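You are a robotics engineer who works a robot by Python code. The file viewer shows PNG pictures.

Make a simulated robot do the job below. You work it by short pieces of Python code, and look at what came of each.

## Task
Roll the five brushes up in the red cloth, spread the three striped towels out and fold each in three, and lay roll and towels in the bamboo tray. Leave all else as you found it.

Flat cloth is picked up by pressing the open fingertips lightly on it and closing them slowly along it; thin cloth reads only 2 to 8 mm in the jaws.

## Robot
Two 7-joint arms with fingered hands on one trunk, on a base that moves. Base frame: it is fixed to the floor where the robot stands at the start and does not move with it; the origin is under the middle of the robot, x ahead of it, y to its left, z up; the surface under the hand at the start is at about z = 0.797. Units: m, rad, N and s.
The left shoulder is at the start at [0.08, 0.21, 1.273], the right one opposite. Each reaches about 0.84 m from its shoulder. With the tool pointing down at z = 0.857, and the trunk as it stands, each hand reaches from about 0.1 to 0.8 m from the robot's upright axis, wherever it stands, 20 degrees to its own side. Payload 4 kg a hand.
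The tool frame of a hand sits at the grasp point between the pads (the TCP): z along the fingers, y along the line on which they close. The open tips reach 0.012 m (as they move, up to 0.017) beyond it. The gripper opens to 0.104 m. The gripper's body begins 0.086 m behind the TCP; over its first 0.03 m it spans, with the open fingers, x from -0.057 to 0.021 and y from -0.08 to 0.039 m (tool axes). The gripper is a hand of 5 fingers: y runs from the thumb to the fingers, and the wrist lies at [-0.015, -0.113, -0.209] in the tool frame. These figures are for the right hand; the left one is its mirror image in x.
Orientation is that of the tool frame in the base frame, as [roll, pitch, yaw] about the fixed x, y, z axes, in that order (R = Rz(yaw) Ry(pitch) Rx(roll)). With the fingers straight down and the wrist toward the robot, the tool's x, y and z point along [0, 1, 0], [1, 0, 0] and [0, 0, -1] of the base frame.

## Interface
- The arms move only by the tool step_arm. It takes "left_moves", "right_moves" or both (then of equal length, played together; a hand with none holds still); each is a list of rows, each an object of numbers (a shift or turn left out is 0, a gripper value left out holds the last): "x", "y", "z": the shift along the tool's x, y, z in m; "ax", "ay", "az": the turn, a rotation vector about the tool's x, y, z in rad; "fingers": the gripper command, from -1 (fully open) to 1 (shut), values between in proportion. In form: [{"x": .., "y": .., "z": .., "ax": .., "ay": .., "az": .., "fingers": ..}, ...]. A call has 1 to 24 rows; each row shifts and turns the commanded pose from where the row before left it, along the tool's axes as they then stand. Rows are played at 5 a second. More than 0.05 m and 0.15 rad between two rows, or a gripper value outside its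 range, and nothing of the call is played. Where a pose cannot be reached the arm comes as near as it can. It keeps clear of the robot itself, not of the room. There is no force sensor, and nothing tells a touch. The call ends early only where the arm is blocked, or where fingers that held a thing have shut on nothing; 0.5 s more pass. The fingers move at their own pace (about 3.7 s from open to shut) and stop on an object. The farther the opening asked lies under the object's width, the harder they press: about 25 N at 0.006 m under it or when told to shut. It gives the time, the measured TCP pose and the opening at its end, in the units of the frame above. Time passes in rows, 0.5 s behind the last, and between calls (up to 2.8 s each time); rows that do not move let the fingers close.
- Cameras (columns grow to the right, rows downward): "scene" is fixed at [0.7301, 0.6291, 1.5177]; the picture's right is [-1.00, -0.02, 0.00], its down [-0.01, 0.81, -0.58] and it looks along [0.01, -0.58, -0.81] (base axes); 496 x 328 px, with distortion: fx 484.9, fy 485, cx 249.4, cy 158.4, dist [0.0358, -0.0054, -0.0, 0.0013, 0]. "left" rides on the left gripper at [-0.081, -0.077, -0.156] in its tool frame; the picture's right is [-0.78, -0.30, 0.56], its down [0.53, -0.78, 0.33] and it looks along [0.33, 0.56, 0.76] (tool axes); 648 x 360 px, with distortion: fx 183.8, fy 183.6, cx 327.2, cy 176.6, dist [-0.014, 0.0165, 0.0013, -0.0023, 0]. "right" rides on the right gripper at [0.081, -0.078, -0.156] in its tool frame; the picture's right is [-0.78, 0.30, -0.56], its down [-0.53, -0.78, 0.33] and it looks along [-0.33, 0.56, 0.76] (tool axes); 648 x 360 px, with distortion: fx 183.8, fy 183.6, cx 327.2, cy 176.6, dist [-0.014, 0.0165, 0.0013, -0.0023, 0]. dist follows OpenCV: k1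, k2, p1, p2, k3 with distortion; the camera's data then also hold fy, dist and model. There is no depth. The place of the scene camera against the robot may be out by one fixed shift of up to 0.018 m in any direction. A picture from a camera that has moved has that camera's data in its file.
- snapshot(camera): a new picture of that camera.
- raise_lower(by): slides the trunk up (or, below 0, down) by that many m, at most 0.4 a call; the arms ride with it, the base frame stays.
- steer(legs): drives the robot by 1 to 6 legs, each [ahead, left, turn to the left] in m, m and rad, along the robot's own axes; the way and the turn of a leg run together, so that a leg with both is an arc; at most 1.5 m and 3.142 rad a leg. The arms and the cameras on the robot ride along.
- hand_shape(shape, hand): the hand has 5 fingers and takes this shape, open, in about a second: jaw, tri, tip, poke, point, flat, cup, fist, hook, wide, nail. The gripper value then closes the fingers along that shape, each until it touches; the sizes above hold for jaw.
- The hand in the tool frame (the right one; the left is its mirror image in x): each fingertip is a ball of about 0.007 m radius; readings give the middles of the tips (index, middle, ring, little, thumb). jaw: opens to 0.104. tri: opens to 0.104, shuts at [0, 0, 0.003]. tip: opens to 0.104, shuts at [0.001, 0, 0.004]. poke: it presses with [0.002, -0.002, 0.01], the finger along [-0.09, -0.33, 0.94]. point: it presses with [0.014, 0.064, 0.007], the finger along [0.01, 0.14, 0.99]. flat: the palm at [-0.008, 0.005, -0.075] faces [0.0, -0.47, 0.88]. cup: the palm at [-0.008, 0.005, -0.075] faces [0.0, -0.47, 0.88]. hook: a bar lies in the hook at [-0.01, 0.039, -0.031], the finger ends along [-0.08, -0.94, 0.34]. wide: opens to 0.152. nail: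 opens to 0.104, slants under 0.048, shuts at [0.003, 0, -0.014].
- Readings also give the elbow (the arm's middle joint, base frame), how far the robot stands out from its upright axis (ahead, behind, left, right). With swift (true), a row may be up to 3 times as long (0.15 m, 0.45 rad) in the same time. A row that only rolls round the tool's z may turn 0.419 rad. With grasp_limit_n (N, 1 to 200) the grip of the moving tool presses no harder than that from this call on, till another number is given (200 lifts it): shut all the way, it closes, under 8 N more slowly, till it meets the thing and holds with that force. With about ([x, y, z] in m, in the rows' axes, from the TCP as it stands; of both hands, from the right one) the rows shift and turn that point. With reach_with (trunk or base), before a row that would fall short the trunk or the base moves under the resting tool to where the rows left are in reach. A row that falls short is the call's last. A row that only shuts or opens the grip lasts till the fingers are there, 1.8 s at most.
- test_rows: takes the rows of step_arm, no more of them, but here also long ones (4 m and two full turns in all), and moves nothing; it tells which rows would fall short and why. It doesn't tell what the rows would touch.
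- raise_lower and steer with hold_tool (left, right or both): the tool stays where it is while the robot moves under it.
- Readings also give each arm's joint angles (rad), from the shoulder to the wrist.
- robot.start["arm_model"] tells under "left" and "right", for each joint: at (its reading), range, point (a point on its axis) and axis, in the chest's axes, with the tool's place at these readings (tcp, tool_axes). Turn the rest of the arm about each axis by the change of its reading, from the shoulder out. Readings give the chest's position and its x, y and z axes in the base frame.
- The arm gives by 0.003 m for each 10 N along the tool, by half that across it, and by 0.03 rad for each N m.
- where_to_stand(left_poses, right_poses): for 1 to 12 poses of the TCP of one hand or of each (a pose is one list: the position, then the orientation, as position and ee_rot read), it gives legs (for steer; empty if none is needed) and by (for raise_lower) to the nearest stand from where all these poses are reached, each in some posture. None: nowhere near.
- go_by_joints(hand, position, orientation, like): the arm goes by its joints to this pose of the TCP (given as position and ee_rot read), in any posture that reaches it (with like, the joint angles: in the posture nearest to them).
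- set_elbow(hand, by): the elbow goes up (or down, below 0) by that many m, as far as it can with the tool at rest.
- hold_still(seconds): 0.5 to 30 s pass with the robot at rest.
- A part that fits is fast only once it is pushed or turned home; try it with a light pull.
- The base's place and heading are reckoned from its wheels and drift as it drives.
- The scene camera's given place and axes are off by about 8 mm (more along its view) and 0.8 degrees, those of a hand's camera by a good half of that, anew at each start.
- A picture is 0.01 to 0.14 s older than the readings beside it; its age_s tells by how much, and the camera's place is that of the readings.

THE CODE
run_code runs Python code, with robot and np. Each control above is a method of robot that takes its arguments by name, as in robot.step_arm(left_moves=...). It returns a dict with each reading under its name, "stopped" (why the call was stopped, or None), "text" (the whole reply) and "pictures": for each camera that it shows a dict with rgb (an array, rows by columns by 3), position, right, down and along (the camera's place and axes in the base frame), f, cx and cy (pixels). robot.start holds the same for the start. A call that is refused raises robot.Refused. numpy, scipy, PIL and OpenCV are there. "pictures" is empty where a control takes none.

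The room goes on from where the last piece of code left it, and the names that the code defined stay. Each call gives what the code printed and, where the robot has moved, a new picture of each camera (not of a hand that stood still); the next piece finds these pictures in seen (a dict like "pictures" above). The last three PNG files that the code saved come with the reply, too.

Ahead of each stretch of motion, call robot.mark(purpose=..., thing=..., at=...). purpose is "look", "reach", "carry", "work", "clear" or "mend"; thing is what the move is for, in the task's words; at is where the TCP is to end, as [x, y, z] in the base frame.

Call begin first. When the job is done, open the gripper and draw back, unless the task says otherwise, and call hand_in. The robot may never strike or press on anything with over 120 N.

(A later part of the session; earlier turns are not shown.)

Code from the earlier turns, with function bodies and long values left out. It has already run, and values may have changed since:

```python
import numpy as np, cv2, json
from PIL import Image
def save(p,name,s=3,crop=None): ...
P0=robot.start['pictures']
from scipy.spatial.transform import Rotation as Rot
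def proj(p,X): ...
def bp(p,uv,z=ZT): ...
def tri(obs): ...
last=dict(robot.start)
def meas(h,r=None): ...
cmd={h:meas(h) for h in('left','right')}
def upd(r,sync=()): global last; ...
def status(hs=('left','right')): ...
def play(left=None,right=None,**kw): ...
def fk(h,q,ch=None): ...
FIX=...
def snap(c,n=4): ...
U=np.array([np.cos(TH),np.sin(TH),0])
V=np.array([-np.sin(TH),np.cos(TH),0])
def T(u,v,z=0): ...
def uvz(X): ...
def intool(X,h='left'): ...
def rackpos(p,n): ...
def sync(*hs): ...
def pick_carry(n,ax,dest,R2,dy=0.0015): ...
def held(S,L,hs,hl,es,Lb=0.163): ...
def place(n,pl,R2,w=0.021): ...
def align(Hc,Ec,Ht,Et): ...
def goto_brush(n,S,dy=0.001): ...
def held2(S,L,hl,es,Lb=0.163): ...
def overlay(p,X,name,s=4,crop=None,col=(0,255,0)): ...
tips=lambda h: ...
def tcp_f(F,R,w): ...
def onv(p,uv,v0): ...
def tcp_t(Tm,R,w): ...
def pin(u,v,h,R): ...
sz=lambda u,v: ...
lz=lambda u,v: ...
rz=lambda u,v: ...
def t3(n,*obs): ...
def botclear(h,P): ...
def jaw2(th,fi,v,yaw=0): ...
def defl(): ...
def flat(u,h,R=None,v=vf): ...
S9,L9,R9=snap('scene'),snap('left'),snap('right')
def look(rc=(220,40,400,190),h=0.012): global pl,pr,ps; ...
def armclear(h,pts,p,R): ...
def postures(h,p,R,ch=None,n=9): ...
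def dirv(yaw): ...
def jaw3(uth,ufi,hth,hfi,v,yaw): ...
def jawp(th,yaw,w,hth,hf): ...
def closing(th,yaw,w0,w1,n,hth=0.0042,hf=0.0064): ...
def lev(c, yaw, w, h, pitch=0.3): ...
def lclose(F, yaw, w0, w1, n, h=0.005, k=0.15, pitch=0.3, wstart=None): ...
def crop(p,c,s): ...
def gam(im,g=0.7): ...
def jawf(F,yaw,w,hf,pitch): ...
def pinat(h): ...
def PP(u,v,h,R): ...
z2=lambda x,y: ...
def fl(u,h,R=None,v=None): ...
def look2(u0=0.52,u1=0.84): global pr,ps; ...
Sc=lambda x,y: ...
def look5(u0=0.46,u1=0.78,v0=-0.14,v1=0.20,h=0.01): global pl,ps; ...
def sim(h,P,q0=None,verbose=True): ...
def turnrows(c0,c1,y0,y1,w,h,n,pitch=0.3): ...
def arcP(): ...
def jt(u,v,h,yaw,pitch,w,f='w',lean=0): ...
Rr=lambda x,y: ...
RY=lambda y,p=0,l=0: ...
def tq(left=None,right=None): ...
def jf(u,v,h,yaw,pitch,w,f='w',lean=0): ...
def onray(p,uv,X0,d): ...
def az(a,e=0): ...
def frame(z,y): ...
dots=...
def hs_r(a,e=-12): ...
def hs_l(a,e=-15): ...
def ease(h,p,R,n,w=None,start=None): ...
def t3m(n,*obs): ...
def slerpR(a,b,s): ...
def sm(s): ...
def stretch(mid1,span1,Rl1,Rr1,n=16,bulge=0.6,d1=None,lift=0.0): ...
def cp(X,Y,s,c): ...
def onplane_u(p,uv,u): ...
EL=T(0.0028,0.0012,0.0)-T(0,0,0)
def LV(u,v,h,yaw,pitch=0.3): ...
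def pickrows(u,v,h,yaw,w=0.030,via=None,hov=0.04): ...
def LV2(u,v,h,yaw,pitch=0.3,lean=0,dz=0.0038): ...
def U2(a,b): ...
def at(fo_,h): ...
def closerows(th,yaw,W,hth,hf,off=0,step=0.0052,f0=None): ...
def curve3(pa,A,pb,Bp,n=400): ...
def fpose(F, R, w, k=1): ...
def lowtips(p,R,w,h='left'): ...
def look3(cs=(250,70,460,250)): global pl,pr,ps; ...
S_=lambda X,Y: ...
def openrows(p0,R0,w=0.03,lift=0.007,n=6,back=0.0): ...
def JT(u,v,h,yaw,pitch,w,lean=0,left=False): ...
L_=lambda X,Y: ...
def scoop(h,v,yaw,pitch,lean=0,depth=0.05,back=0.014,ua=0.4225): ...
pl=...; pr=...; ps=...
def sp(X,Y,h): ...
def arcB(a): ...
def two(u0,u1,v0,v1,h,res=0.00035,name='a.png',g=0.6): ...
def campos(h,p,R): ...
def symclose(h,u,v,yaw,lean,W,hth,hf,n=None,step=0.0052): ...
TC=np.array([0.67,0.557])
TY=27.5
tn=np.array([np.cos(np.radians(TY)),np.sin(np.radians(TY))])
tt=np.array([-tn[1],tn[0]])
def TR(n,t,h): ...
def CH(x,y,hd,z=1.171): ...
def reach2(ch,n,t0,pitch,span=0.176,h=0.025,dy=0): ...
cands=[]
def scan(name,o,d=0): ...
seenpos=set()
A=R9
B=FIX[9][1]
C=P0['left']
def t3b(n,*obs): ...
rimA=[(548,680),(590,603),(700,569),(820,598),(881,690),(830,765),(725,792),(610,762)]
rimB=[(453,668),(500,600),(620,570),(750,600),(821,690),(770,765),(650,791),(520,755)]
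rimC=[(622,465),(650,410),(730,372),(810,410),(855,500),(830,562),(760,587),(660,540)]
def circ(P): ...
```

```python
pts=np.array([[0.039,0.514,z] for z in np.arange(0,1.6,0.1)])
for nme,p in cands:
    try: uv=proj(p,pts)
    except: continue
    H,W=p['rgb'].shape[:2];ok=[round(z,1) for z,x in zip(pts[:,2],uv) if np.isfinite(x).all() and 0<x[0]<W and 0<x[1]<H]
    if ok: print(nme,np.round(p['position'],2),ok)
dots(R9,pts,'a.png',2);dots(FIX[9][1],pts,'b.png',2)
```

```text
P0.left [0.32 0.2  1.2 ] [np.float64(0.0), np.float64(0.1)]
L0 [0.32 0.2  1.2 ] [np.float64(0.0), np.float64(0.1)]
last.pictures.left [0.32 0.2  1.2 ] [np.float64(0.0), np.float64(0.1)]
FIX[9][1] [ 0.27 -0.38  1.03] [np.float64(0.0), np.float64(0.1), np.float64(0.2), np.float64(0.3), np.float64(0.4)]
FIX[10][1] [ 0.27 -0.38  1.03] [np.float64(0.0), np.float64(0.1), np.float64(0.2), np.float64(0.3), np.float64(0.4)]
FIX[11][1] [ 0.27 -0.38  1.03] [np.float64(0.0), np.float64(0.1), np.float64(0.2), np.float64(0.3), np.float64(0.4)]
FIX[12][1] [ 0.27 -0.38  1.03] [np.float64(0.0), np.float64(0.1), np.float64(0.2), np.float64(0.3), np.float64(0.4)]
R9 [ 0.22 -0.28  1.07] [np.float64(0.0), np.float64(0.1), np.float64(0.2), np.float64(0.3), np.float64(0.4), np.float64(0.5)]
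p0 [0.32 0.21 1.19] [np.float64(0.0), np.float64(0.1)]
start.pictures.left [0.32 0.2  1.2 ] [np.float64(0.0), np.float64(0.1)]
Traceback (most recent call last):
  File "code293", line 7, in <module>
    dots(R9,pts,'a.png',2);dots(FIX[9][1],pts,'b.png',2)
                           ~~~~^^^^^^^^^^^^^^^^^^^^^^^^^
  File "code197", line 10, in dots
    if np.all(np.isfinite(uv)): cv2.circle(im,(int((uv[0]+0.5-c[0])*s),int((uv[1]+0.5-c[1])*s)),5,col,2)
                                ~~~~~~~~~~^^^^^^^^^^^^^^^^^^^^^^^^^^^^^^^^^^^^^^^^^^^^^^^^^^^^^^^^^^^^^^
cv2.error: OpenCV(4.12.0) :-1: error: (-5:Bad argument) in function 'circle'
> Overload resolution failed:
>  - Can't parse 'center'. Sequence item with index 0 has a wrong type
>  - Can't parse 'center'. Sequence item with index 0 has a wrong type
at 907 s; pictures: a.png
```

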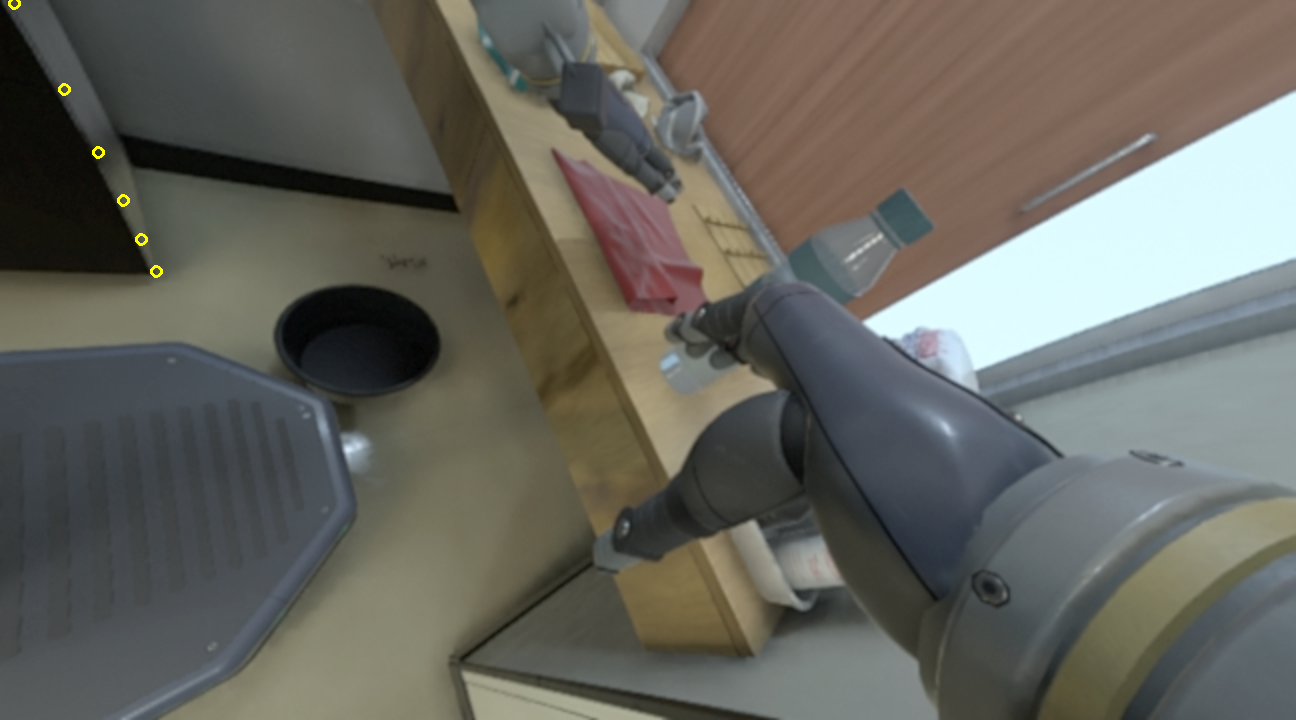

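```python
BUK=np.array([0.345,0.268]);BR=0.149
OCT=np.array([(0.25,0.11),(0.115,0.24),(-0.135,0.24),(-0.27,0.11),(-0.27,-0.11),(-0.135,-0.24),(0.115,-0.24),(0.25,-0.11)])
def octpts(x,y,hd):
    c,s=np.cos(np.radians(hd)),np.sin(np.radians(hd));P=OCT@np.array([[c,s],[-s,c]])+[x,y]
    return np.vstack([P+(np.roll(P,-1,0)-P)*k for k in np.linspace(0,1,10,endpoint=False)])
def cabd(P):
    P=np.atleast_2d(P);u=P[:,:2]@U[:2];v=P[:,:2]@V[:2];du=u-0.10;dv=0.503-v
    return np.where((du<0)&(dv<0),np.maximum(du,dv),np.hypot(np.maximum(du,0),np.maximum(dv,0))).min()
def baseclear(x,y,hd):
    P=octpts(x,y,hd);return np.linalg.norm(P-BUK,axis=1).min()-BR,cabd(P)
def armcab(pts):
    m=9
    for a,b,rad in((pts[0],pts[1],0.09),(pts[1],pts[3],0.06),(pts[3],pts[5],0.055)):
        m=min(m,cabd(a+(b-a)*np.linspace(0,1,15)[:,None])-rad)
    return m
def SH(ch,s): return ch[0]+ch[1]@np.array([0.0775,0.21*s,0])
print('now',baseclear(0.0375,-0.047,6.6))
# max shoulder-wrist distance
_,_,pts=fk('left',[0.6,1.0,-1.3,0.3,1.2,-0.7,0]);DW=np.linalg.norm(pts[5]-pts[1]);print(DW)
res=[]
for z in (1.171,1.10,1.04):
  best=[]
  for vb in np.arange(-0.05,0.22,0.02):
    for hd in np.arange(20,60,2.0):
        for ub in np.arange(0.06,-0.12,-0.005):
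            x,y=T(ub,vb,0)[:2]
            if min(baseclear(x,y,hd))>0.018: break
        else: continue
        ch=CH(x,y,hd,z);ns=[]
        for hnd,s,yw,ln in(('left',1,-6,-6),('right',-1,6,4)):
            R_=RY(TY+yw,28,ln);wr=R_@np.array([0.015*s,-0.113,-0.209])
            nn=np.arange(-0.15,0.15,0.002);d=[np.linalg.norm(TR(n,s*0.088,0.025)+wr-SH(ch,s)) for n in nn]
            ok=nn[np.array(d)<DW];ns.append(ok.max() if len(ok) else -0.2)
        R_=RY(TY-6,28,-6);W=TR(min(ns),0.088,0.025)+R_@np.array([0.015,-0.113,-0.209]);S=SH(ch,1)
        cc=min(cabd(S)-0.09,cabd(S+(W-S)*np.linspace(0,1,20)[:,None])-0.07)
        best.append((round(min(ns),3),round(ub,3),round(vb,3),hd,round(cc,3)))
  best.sort(reverse=True);print(z,'any',best[:2],'safe',[b for b in best if b[4]>0.025][:3],'here',[b for b in best if b[2]<-0.04][:1])
```

```text
now (np.float64(0.03538615435773518), np.float64(0.31382991693012363))
0.5872470752371112
1.171 any [(np.float64(-0.012), np.float64(-0.07), np.float64(0.21), np.float64(34.0), np.float64(-0.058)), (np.float64(-0.012), np.float64(-0.07), np.float64(0.21), np.float64(32.0), np.float64(-0.058))] safe [(np.float64(-0.048), np.float64(-0.01), np.float64(0.05), np.float64(38.0), np.float64(0.035)), (np.float64(-0.05), np.float64(-0.01), np.float64(0.05), np.float64(40.0), np.float64(0.034)), (np.float64(-0.054), np.float64(0.0), np.float64(0.03), np.float64(40.0), np.float64(0.045))] here [(np.float64(-0.078), np.float64(0.06), np.float64(-0.05), np.float64(44.0), np.float64(0.083))]
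1.1 any [(np.float64(0.012), np.float64(-0.07), np.float64(0.21), np.float64(32.0), np.float64(-0.06)), (np.float64(0.01), np.float64(-0.07), np.float64(0.21), np.float64(34.0), np.float64(-0.062))] safe [(np.float64(-0.018), np.float64(-0.02), np.float64(0.07), np.float64(38.0), np.float64(0.026)), (np.float64(-0.022), np.float64(-0.01), np.float64(0.05), np.float64(38.0), np.float64(0.037)), (np.float64(-0.022), np.float64(-0.02), np.float64(0.07), np.float64(36.0), np.float64(0.027))] here [(np.float64(-0.052), np.float64(0.06), np.float64(-0.05), np.float64(44.0), np.float64(0.089))]
1.04 any [(np.float64(0.024), np.float64(-0.07), np.float64(0.21), np.float64(34.0), np.float64(-0.062)), (np.float64(0.024), np.float64(-0.07), np.float64(0.21), np.float64(32.0), np.float64(-0.058))] safe [(np.float64(-0.008), np.float64(-0.01), np.float64(0.05), np.float64(38.0), np.float64(0.038)), (np.float64(-0.008), np.float64(-0.02), np.float64(0.07), np.float64(36.0), np.float64(0.027)), (np.float64(-0.014), np.float64(-0.01), np.float64(0.05), np.float64(40.0), np.float64(0.036))] here [(np.float64(-0.04), np.float64(0.06), np.float64(-0.05), np.float64(44.0), np.float64(0.091))]
at 907 s; pictures: none, as the robot has not moved
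```

```python
def rot2(a): c,s=np.cos(a),np.sin(a);return np.array([[c,-s],[s,c]])
def leg(p0,p1):
    d=rot2(-p0[2])@(np.array(p1[:2])-np.array(p0[:2]));th=p1[2]-p0[2]
    if abs(th)>1e-4:
        M=np.array([[np.sin(th),-(1-np.cos(th))],[1-np.cos(th),np.sin(th)]])/th;d=np.linalg.solve(M,d)
    return [float(d[0]),float(d[1]),float(th)]
def legpath(p0,lg,n=12):
    out=[]
    for s in np.linspace(0,1,n):
        th=lg[2]*s;M=np.eye(2)*s if abs(th)<1e-6 else np.array([[np.sin(th),-(1-np.cos(th))],[1-np.cos(th),np.sin(th)]])/lg[2]
        out.append((*(np.array(p0[:2])+rot2(p0[2])@M@np.array(lg[:2])),p0[2]+th))
    return out
def bpose(): return np.array(last['robot x, y, heading'],float)
def stand(u,v,hd): return np.array([*T(u,v,0)[:2],np.radians(hd)])
def carry_tf(p_from,p_to):
    th=p_to[2]-p_from[2];Rz=Rot.from_euler('z',th).as_matrix()
    return lambda p,R:(np.r_[p_to[:2],0]+Rz@(p-np.r_[p_from[:2],0]),Rz@R)
S1=stand(-0.014,0.05,38);p0=bpose()
for mid in (None,stand(0.008,-0.018,21),stand(0.0,-0.01,22)):
    wp=[p0]+([mid] if mid is not None else [])+[S1];lg=[leg(a,b) for a,b in zip(wp,wp[1:])]
    print(np.round(lg,3).tolist(),[round(baseclear(x,y,np.degrees(h))[0],3) for a,l in zip(wp,lg) for x,y,h in legpath(a,l,7)])
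back=carry_tf(S1,p0)
pLc,RLc=back(TR(-0.15,0.089,0.174),RY(TY-6,24,-6));pRc,RRc=back(TR(-0.15,-0.089,0.18),RY(TY+6,24,4))
print(uvz(pLc),uvz(pRc),np.linalg.norm(meas('left')[0]-meas('right')[0]),np.linalg.norm(cmd['left'][0]-cmd['right'][0]))
L=ease('left',pLc-EL,RLc,10);R=ease('right',pRc,RRc,10)
print(tq(left=L,right=R));qr=sim('right',R);ql=sim('left',L)
ptsL=fk('left',ql)[2];ptsR=fk('right',qr)[2]
wp=[p0,stand(0.008,-0.018,21),S1];lg=[leg(a,b) for a,b in zip(wp,wp[1:])]
print([round(armcab(np.array([carry_tf(p0,np.array(q))(x,np.eye(3))[0] for x in ptsL])),3) for a,l in zip(wp,lg) for q in legpath(a,l,5)])
print(uvz(ptsL[3]),uvz(ptsR[3]))
```

```text
[[-0.017, 0.111, 0.547]] [np.float64(0.036), np.float64(0.017), np.float64(0.004), np.float64(0.006), np.float64(0.017), np.float64(0.023), np.float64(0.024)]
[[-0.02, 0.036, 0.251], [0.006, 0.071, 0.297]] [np.float64(0.036), np.float64(0.031), np.float64(0.025), np.float64(0.019), np.float64(0.017), np.float64(0.017), np.float64(0.02), np.float64(0.02), np.float64(0.021), np.float64(0.025), np.float64(0.027), np.float64(0.028), np.float64(0.026), np.float64(0.024)]
[[-0.026, 0.045, 0.268], [0.011, 0.061, 0.279]] [np.float64(0.036), np.float64(0.03), np.float64(0.023), np.float64(0.019), np.float64(0.017), np.float64(0.019), np.float64(0.025), np.float64(0.025), np.float64(0.028), np.float64(0.029), np.float64(0.03), np.float64(0.03), np.float64(0.027), np.float64(0.024)]
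[0.7362 0.1248 0.174 ] [ 0.7242 -0.0528  0.18  ] 0.17962034962665005 0.1765020184020568
(True, 'every row is in reach')
err 0.0000 bottle 0.065 margin 0.62 elbow_h 0.12 q [-0.59  0.86  0.35  1.25 -0.42 -1.    0.19]
err 0.0000 bottle 0.323 margin 0.86 elbow_h 0.22 q [ 0.71  1.19 -1.27  1.32  0.79 -0.71  0.48]
[np.float64(0.194), np.float64(0.156), np.float64(0.117), np.float64(0.077), np.float64(0.038), np.float64(0.038), np.float64(-0.01), np.float64(-0.051), np.float64(-0.074), np.float64(-0.093)]
[0.3068 0.351  0.2561] [ 0.287  -0.1381  0.1643]
at 907 s; pictures: scene
```

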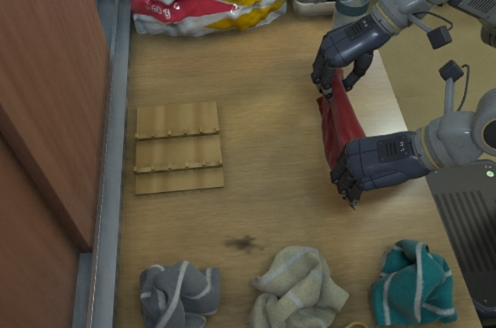

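```python
robot.mark(purpose='carry',thing='red cloth roll to the bamboo tray',at=list(TR(-0.02,0,0.025)))
play(left=L,right=R)
r=upd(robot.set_elbow(hand='left',by=-0.15));status()
ptsL=fk('left',last['left_joint angles'])[2];p0=bpose();wp=[p0,stand(0.002,-0.014,21.5),S1];lg=[leg(a,b) for a,b in zip(wp,wp[1:])]
print([round(armcab(np.array([carry_tf(p0,np.array(q))(x,np.eye(3))[0] for x in ptsL])),3) for a,l in zip(wp,lg) for q in legpath(a,l,5)])
print(uvz(ptsL[3]),last['stands out']);look3((150,30,400,230))
```

```text
left p [0.7167 0.2097 0.973 ] err mm [2.1 3.9 2. ] rot [-0.4 -0.2 -0.4] open 0.0045 elbow [0.28, 0.232, 0.946] q [0.192, 0.792, -0.175, 1.326, 0.41, -1.059, -0.145]
right p [0.7251 0.0287 0.9768] err mm [-0.4 -0.8 -0.2] rot [ 0.   0.1 -0.1] open 0.0078 elbow [0.299, -0.107, 0.959] q [-0.583, 0.852, 0.335, 1.274, -0.407, -1.016, 0.192]
t 911.7 stopped None chest [0.0402, -0.0493, 1.1707]
[np.float64(0.258), np.float64(0.243), np.float64(0.229), np.float64(0.202), np.float64(0.17), np.float64(0.17), np.float64(0.132), np.float64(0.096), np.float64(0.064), np.float64(0.024)]
[0.3061 0.1979 0.1488] [0.74, 0.27, 0.3, 0.3]
at 912 s; pictures: scene, right, left, a.png, b.png, c.png
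```

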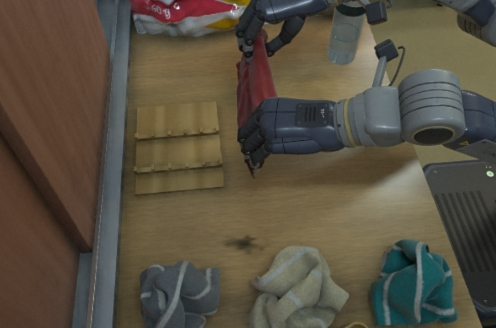

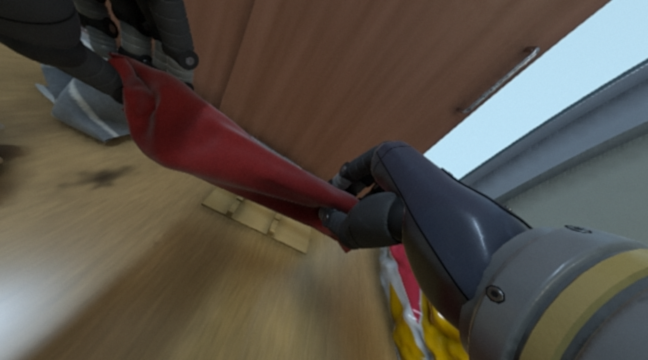

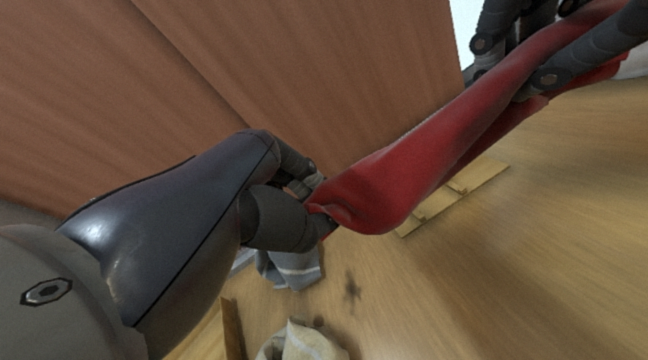

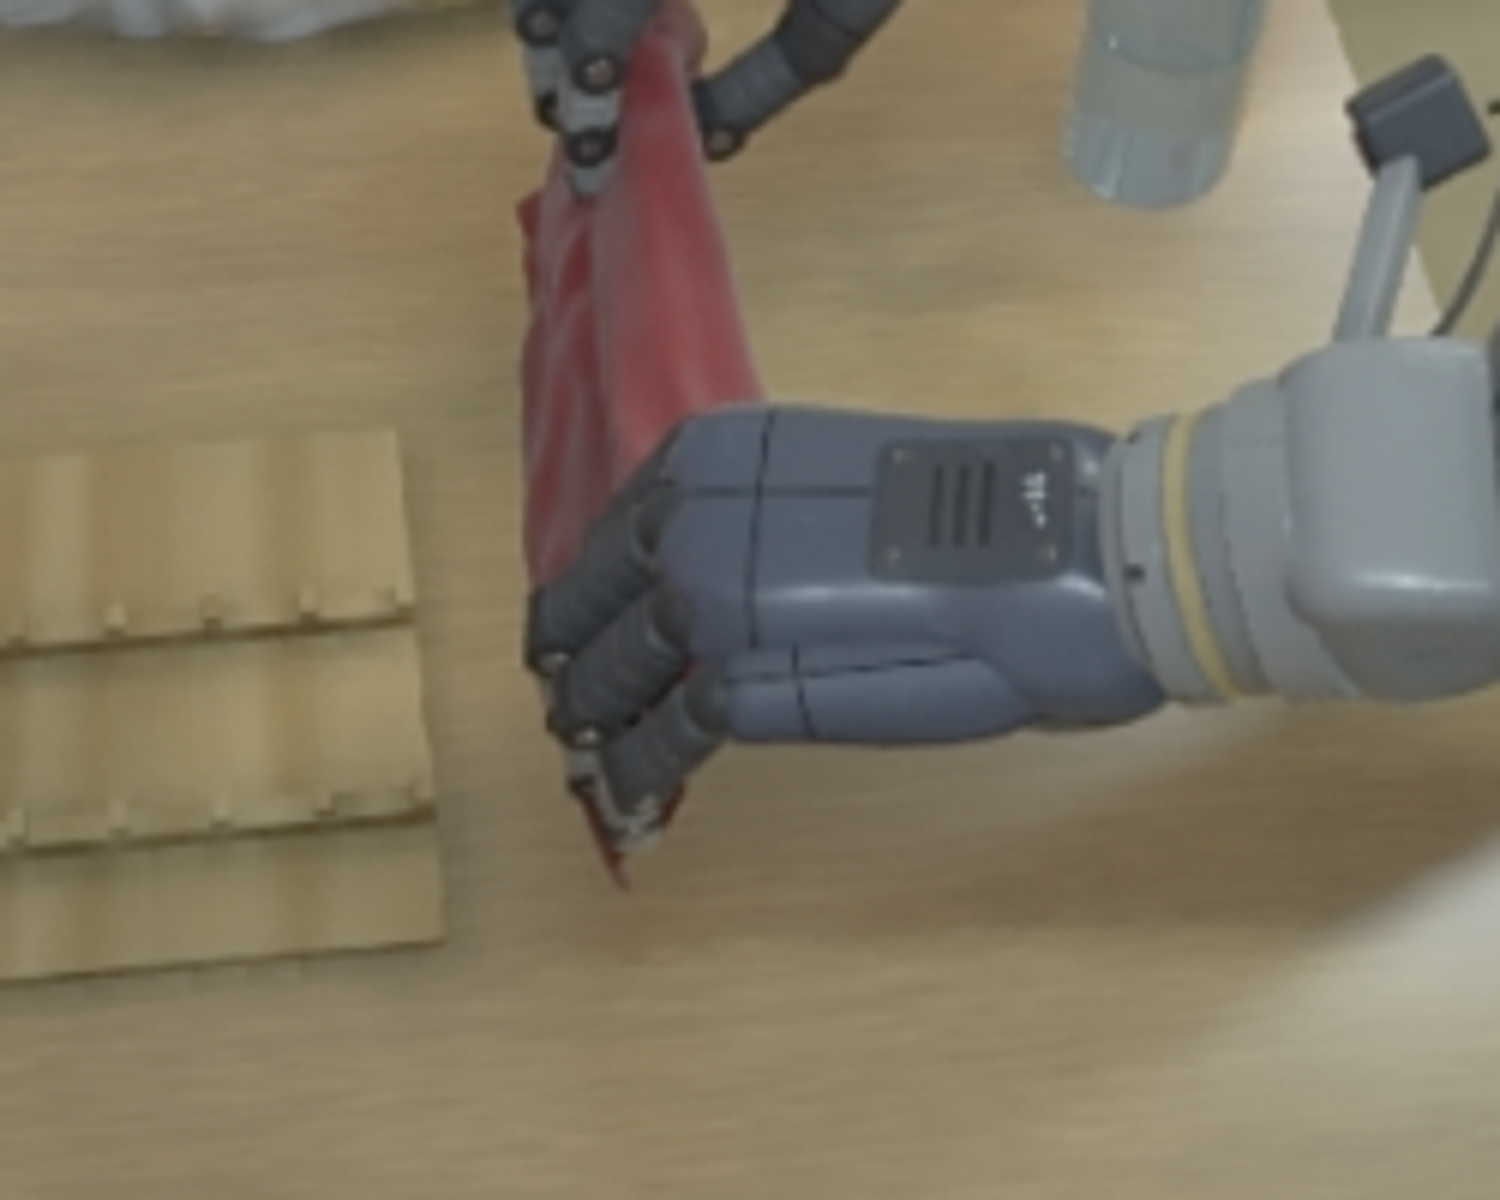

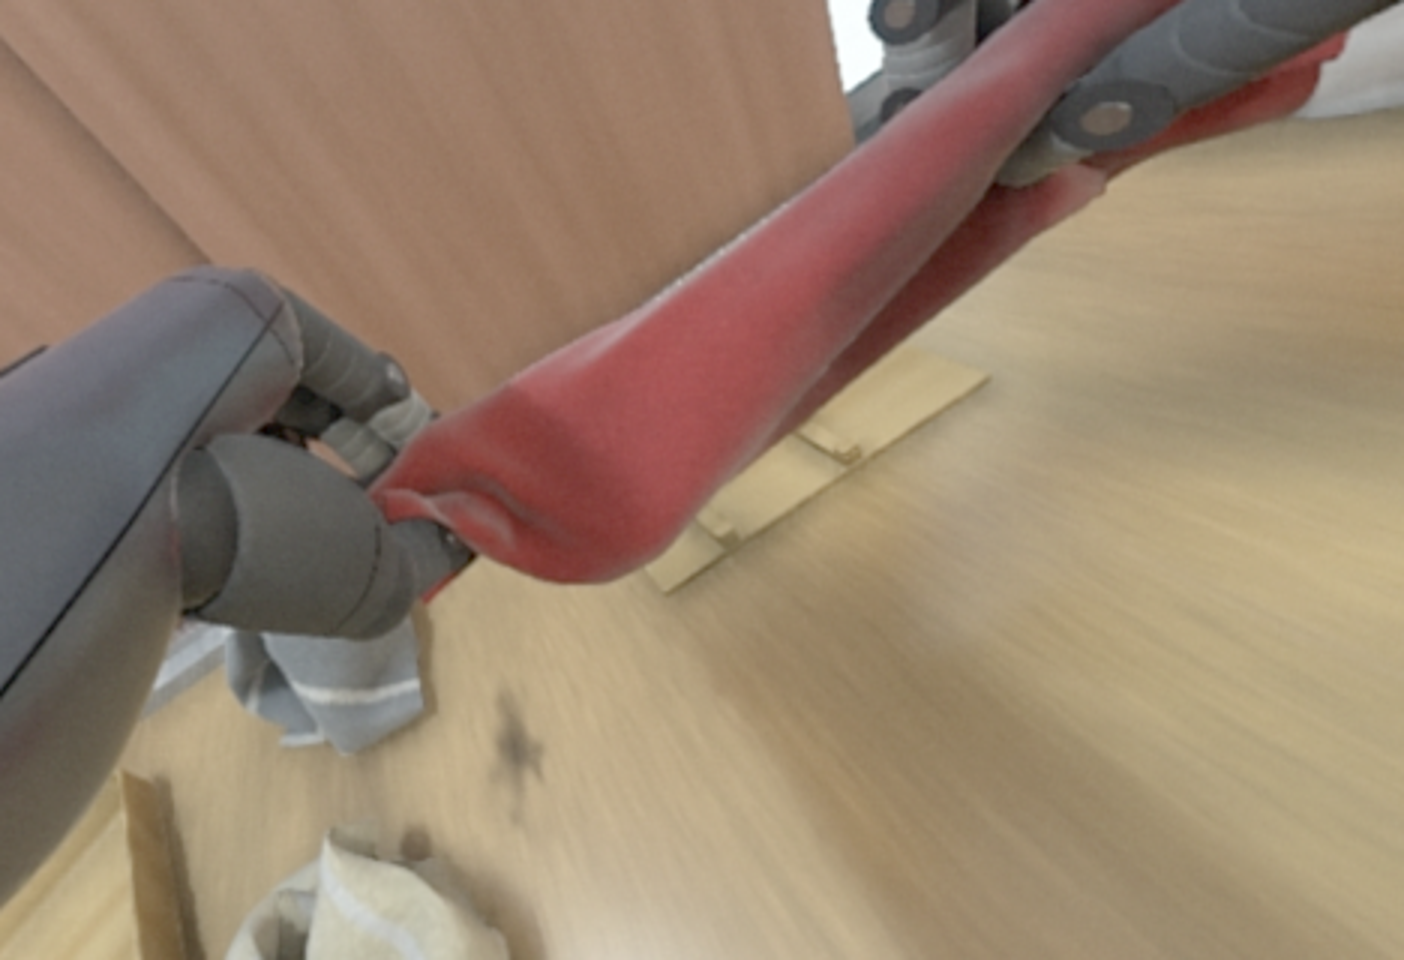

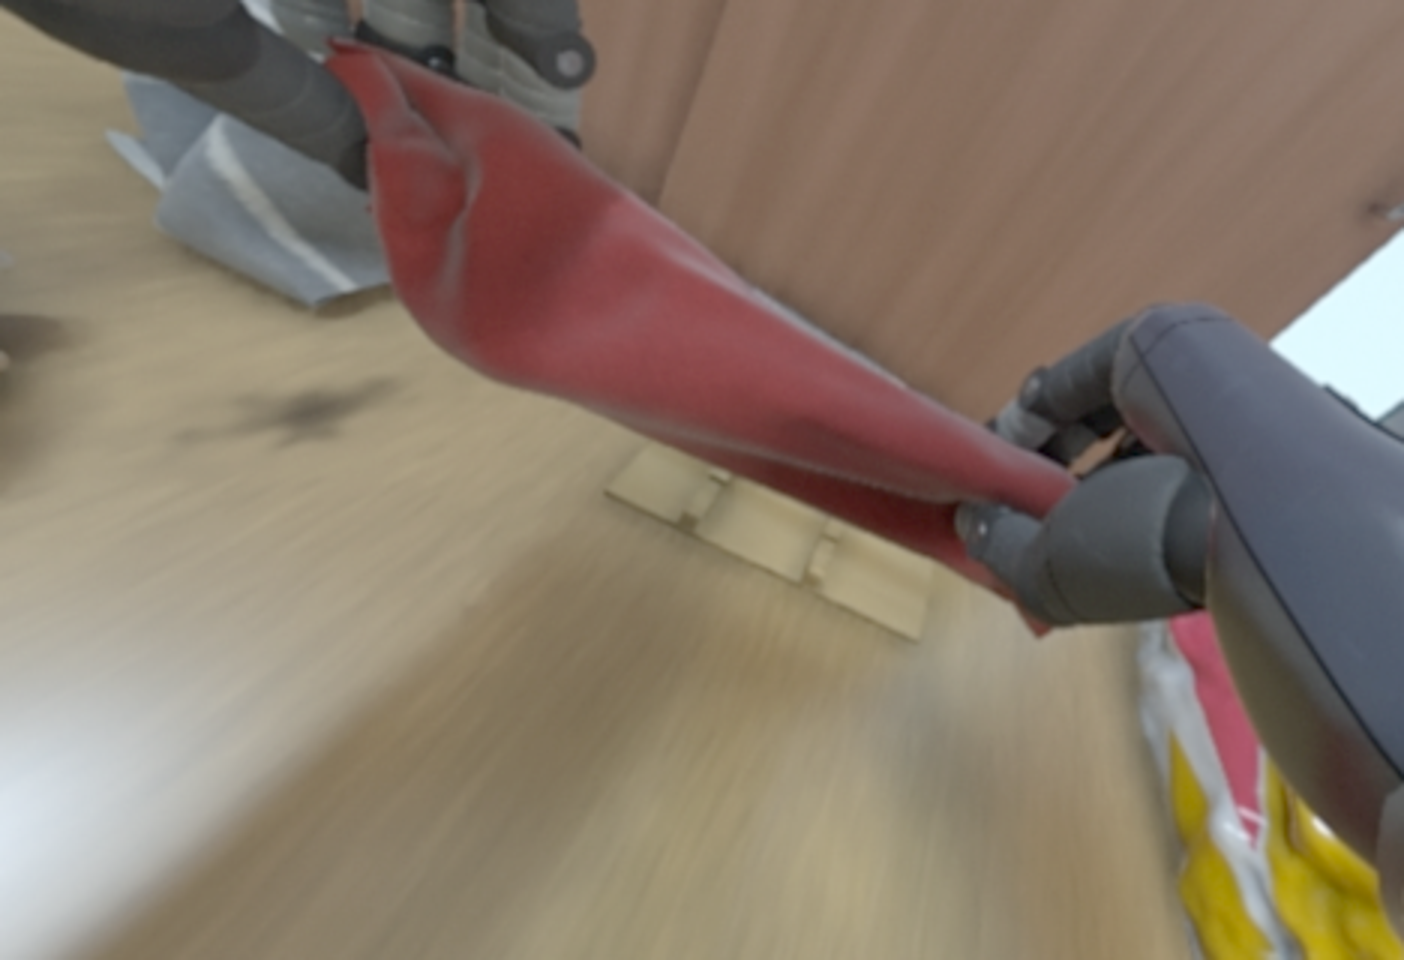

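```python
def ride(fn):
    old={h:(meas(h),cmd[h]) for h in('left','right')};b0=bpose()
    r=upd(fn());Rz=Rot.from_euler('z',bpose()[2]-b0[2]).as_matrix()
    for h,((pm,Rm),(pc,Rc)) in old.items():
        p,R_=meas(h);cmd[h]=(p-Rz@(pm-pc),R_@Rm.T@Rc)
    print('stopped',r['stopped'],'base',uvz(np.r_[bpose()[:2],0])[:2].round(3),round(np.degrees(bpose()[2]),1),'chest z',last['chest position'][2])
    return r
r=ride(lambda:robot.steer(legs=lg))
def full3():
    global ps,pl,pr
    ps=snap('scene',2);pl=snap('left',2);pr=snap('right',2)
    save(gam(ps['rgb']),'a.png',2);save(gam(pl['rgb'],0.6),'b.png',2);save(gam(pr['rgb'],0.6),'c.png',2)
full3();status();print(r['text'][-600:])
```

```text
stopped None base [-0.014  0.048] 37.9 chest z 1.1706
left p [0.4264 0.6201 0.9736] err mm [-0.3  4.4  2. ] rot [-0.4 -0.2 -0.4] open 0.0045 elbow [0.042, 0.413, 0.946] q [0.194, 0.792, -0.178, 1.328, 0.41, -1.059, -0.143]
right p [0.5273 0.4696 0.9772] err mm [ 0.1 -0.9 -0.2] rot [ 0.   0.1 -0.1] open 0.0078 elbow [0.234, 0.132, 0.9589] q [-0.583, 0.852, 0.335, 1.274, -0.407, -1.016, 0.194]
t 918.7 stopped None chest [-0.0185, 0.0483, 1.1706]
772]
right_ee_rot: [2.72, -0.064, 2.296]
right_opening: 0.0078
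right_shape: jaw
right_fingertips: [[0.0057, 0.0121, 0.0033], [-0.0117, 0.0086, 0.0022], [-0.0279, 0.0062, 0.0004], [-0.0429, 0.0089, -0.0122], [0.0017, -0.0015, 0.0007]]
right_joint angles: [-0.583, 0.852, 0.335, 1.274, -0.407, -1.016, 0.194]
right_elbow: [0.234, 0.132, 0.9589]
trunk travel left (down, up): [-0.546, 0.294]
robot x, y, heading: [-0.019, 0.0466, 0.662]
stands out: [0.74, 0.27, 0.3, 0.3]
chest position: [-0.0185, 0.0483, 1.1706]
chest axes: [[0.7893, 0.6139, -0.003], [-0.6139, 0.7893, -0.0013], [0.0016, 0.0029, 1.0]]
at 919 s; pictures: scene, right, left, a.png, b.png, c.png
```

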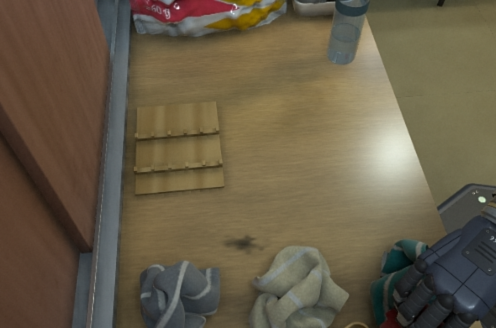

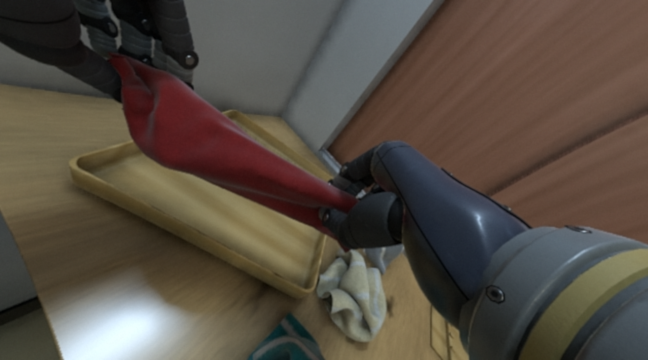

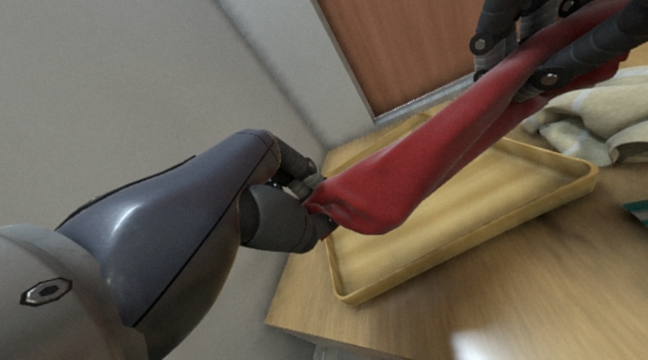

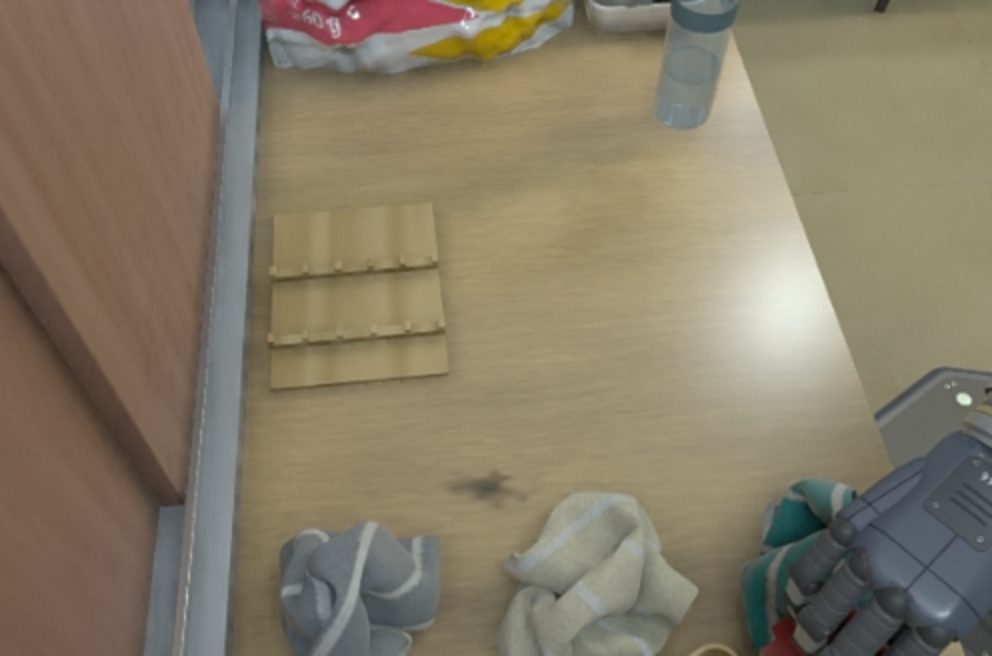

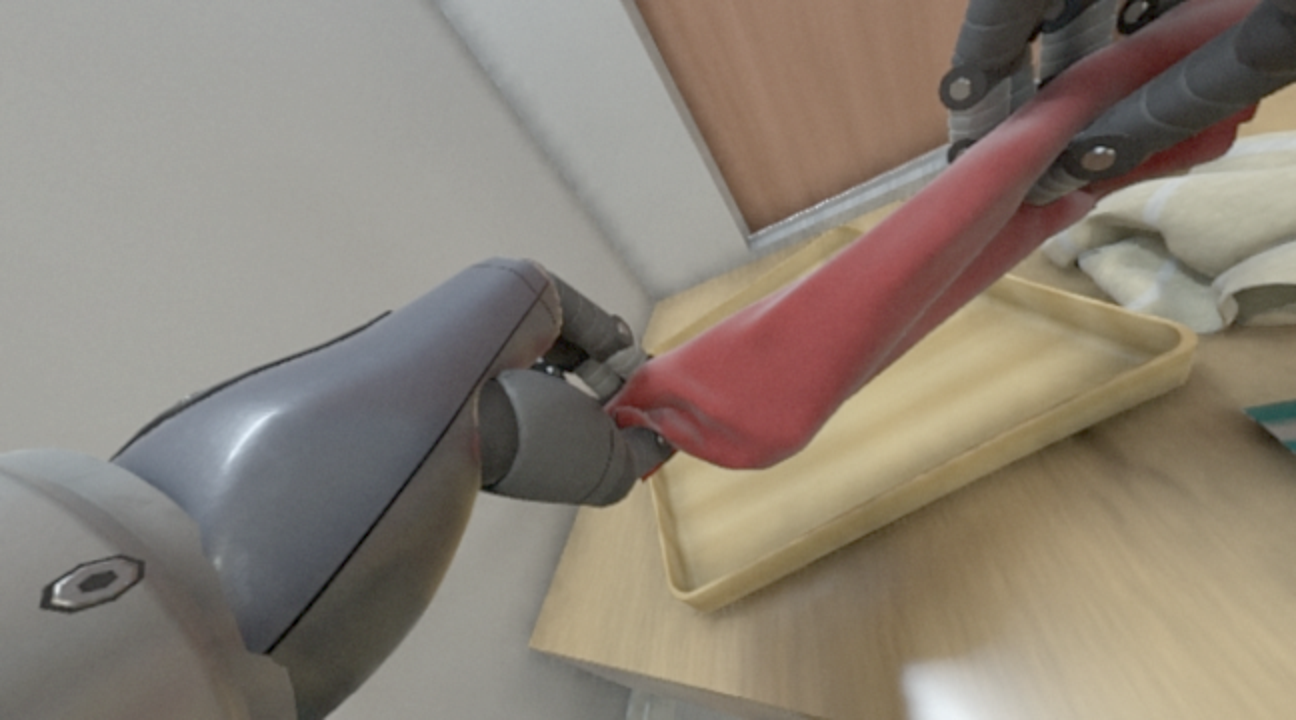

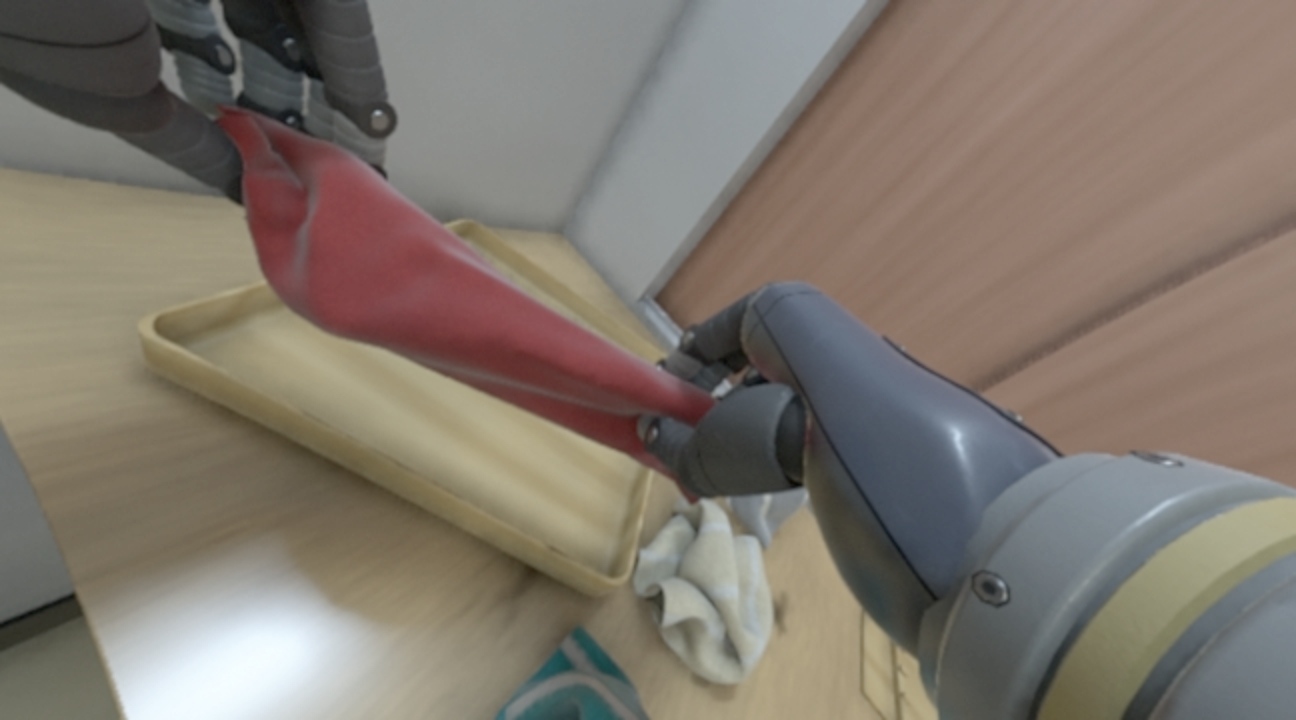

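```python
PT1=(pl,pr)
def ntz(X): x=uvz(X);d=x[:2]-TC;return np.array([d@tn,d@tt,x[2]])
def trorth(p,n0,n1,t0,t1,h,res=0.0006,grid=0.05):
    ns=np.arange(n1,n0,-res);ts=np.arange(t1,t0,-res);Tt,Nn=np.meshgrid(ts,ns)
    X=TR(0,0,h)+Nn[...,None]*(TR(1,0,0)-TR(0,0,0))+Tt[...,None]*(TR(0,1,0)-TR(0,0,0))
    uv=np.nan_to_num(proj(p,X),nan=-100).clip(-1000,3000).astype(np.float32);im=cv2.remap(gam(p['rgb'],0.7),uv[...,0],uv[...,1],cv2.INTER_CUBIC);ov=im.copy()
    gn=np.arange(np.ceil(n0/grid)*grid,n1,grid);gt=np.arange(np.ceil(t0/grid)*grid,t1,grid)
    for x in gn: r=int(round((n1-x)/res));cv2.line(ov,(0,r),(im.shape[1],r),(255,255,255),1)
    for y in gt: c=int(round((t1-y)/res));cv2.line(ov,(c,0),(c,im.shape[0]),(255,255,255),1)
    im=cv2.addWeighted(im,0.75,ov,0.25,0)
    for x in gn: r=int(round((n1-x)/res));cv2.putText(im,'%.2f'%x,(2,r-2),0,0.4,(255,255,0),1)
    for i,y in enumerate(gt): c=int(round((t1-y)/res));cv2.putText(im,'%.2f'%y,(c-14,12+12*(i%2)),0,0.4,(0,255,255),1)
    return im
z0=(0,0)
for nm,a,b in [('NL rim',(684,597),(143,325)),('NR rim',(1195,340),(618,584)),('NL foot',(705,611),(150,370)),('NR foot',(1187,380),(600,597))]:
    X,e=tri([(pl,cp(*a,2,z0)),(pr,cp(*b,2,z0))]);print(nm,ntz(X).round(3),np.round(np.array(e)*1000,1))
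Image.fromarray(np.hstack([trorth(p,-0.22,0.2,-0.22,0.22,0.025) for p in (pl,pr)])).save('a.png')
save(gam(pl['rgb'],0.7),'b.png',5,(300,100,648,330));save(gam(pr['rgb'],0.7),'c.png',5,(40,90,388,320))
```

```text
NL rim [-0.154  0.158  0.041] [1.4 1.4]
NR rim [-0.151 -0.164  0.028] [0.4 0.4]
NL foot [-0.145  0.167 -0.011] [0.7 0.7]
NR foot [-0.147 -0.168 -0.01 ] [1.7 1.7]
at 919 s; pictures: a.png, b.png, c.png
```

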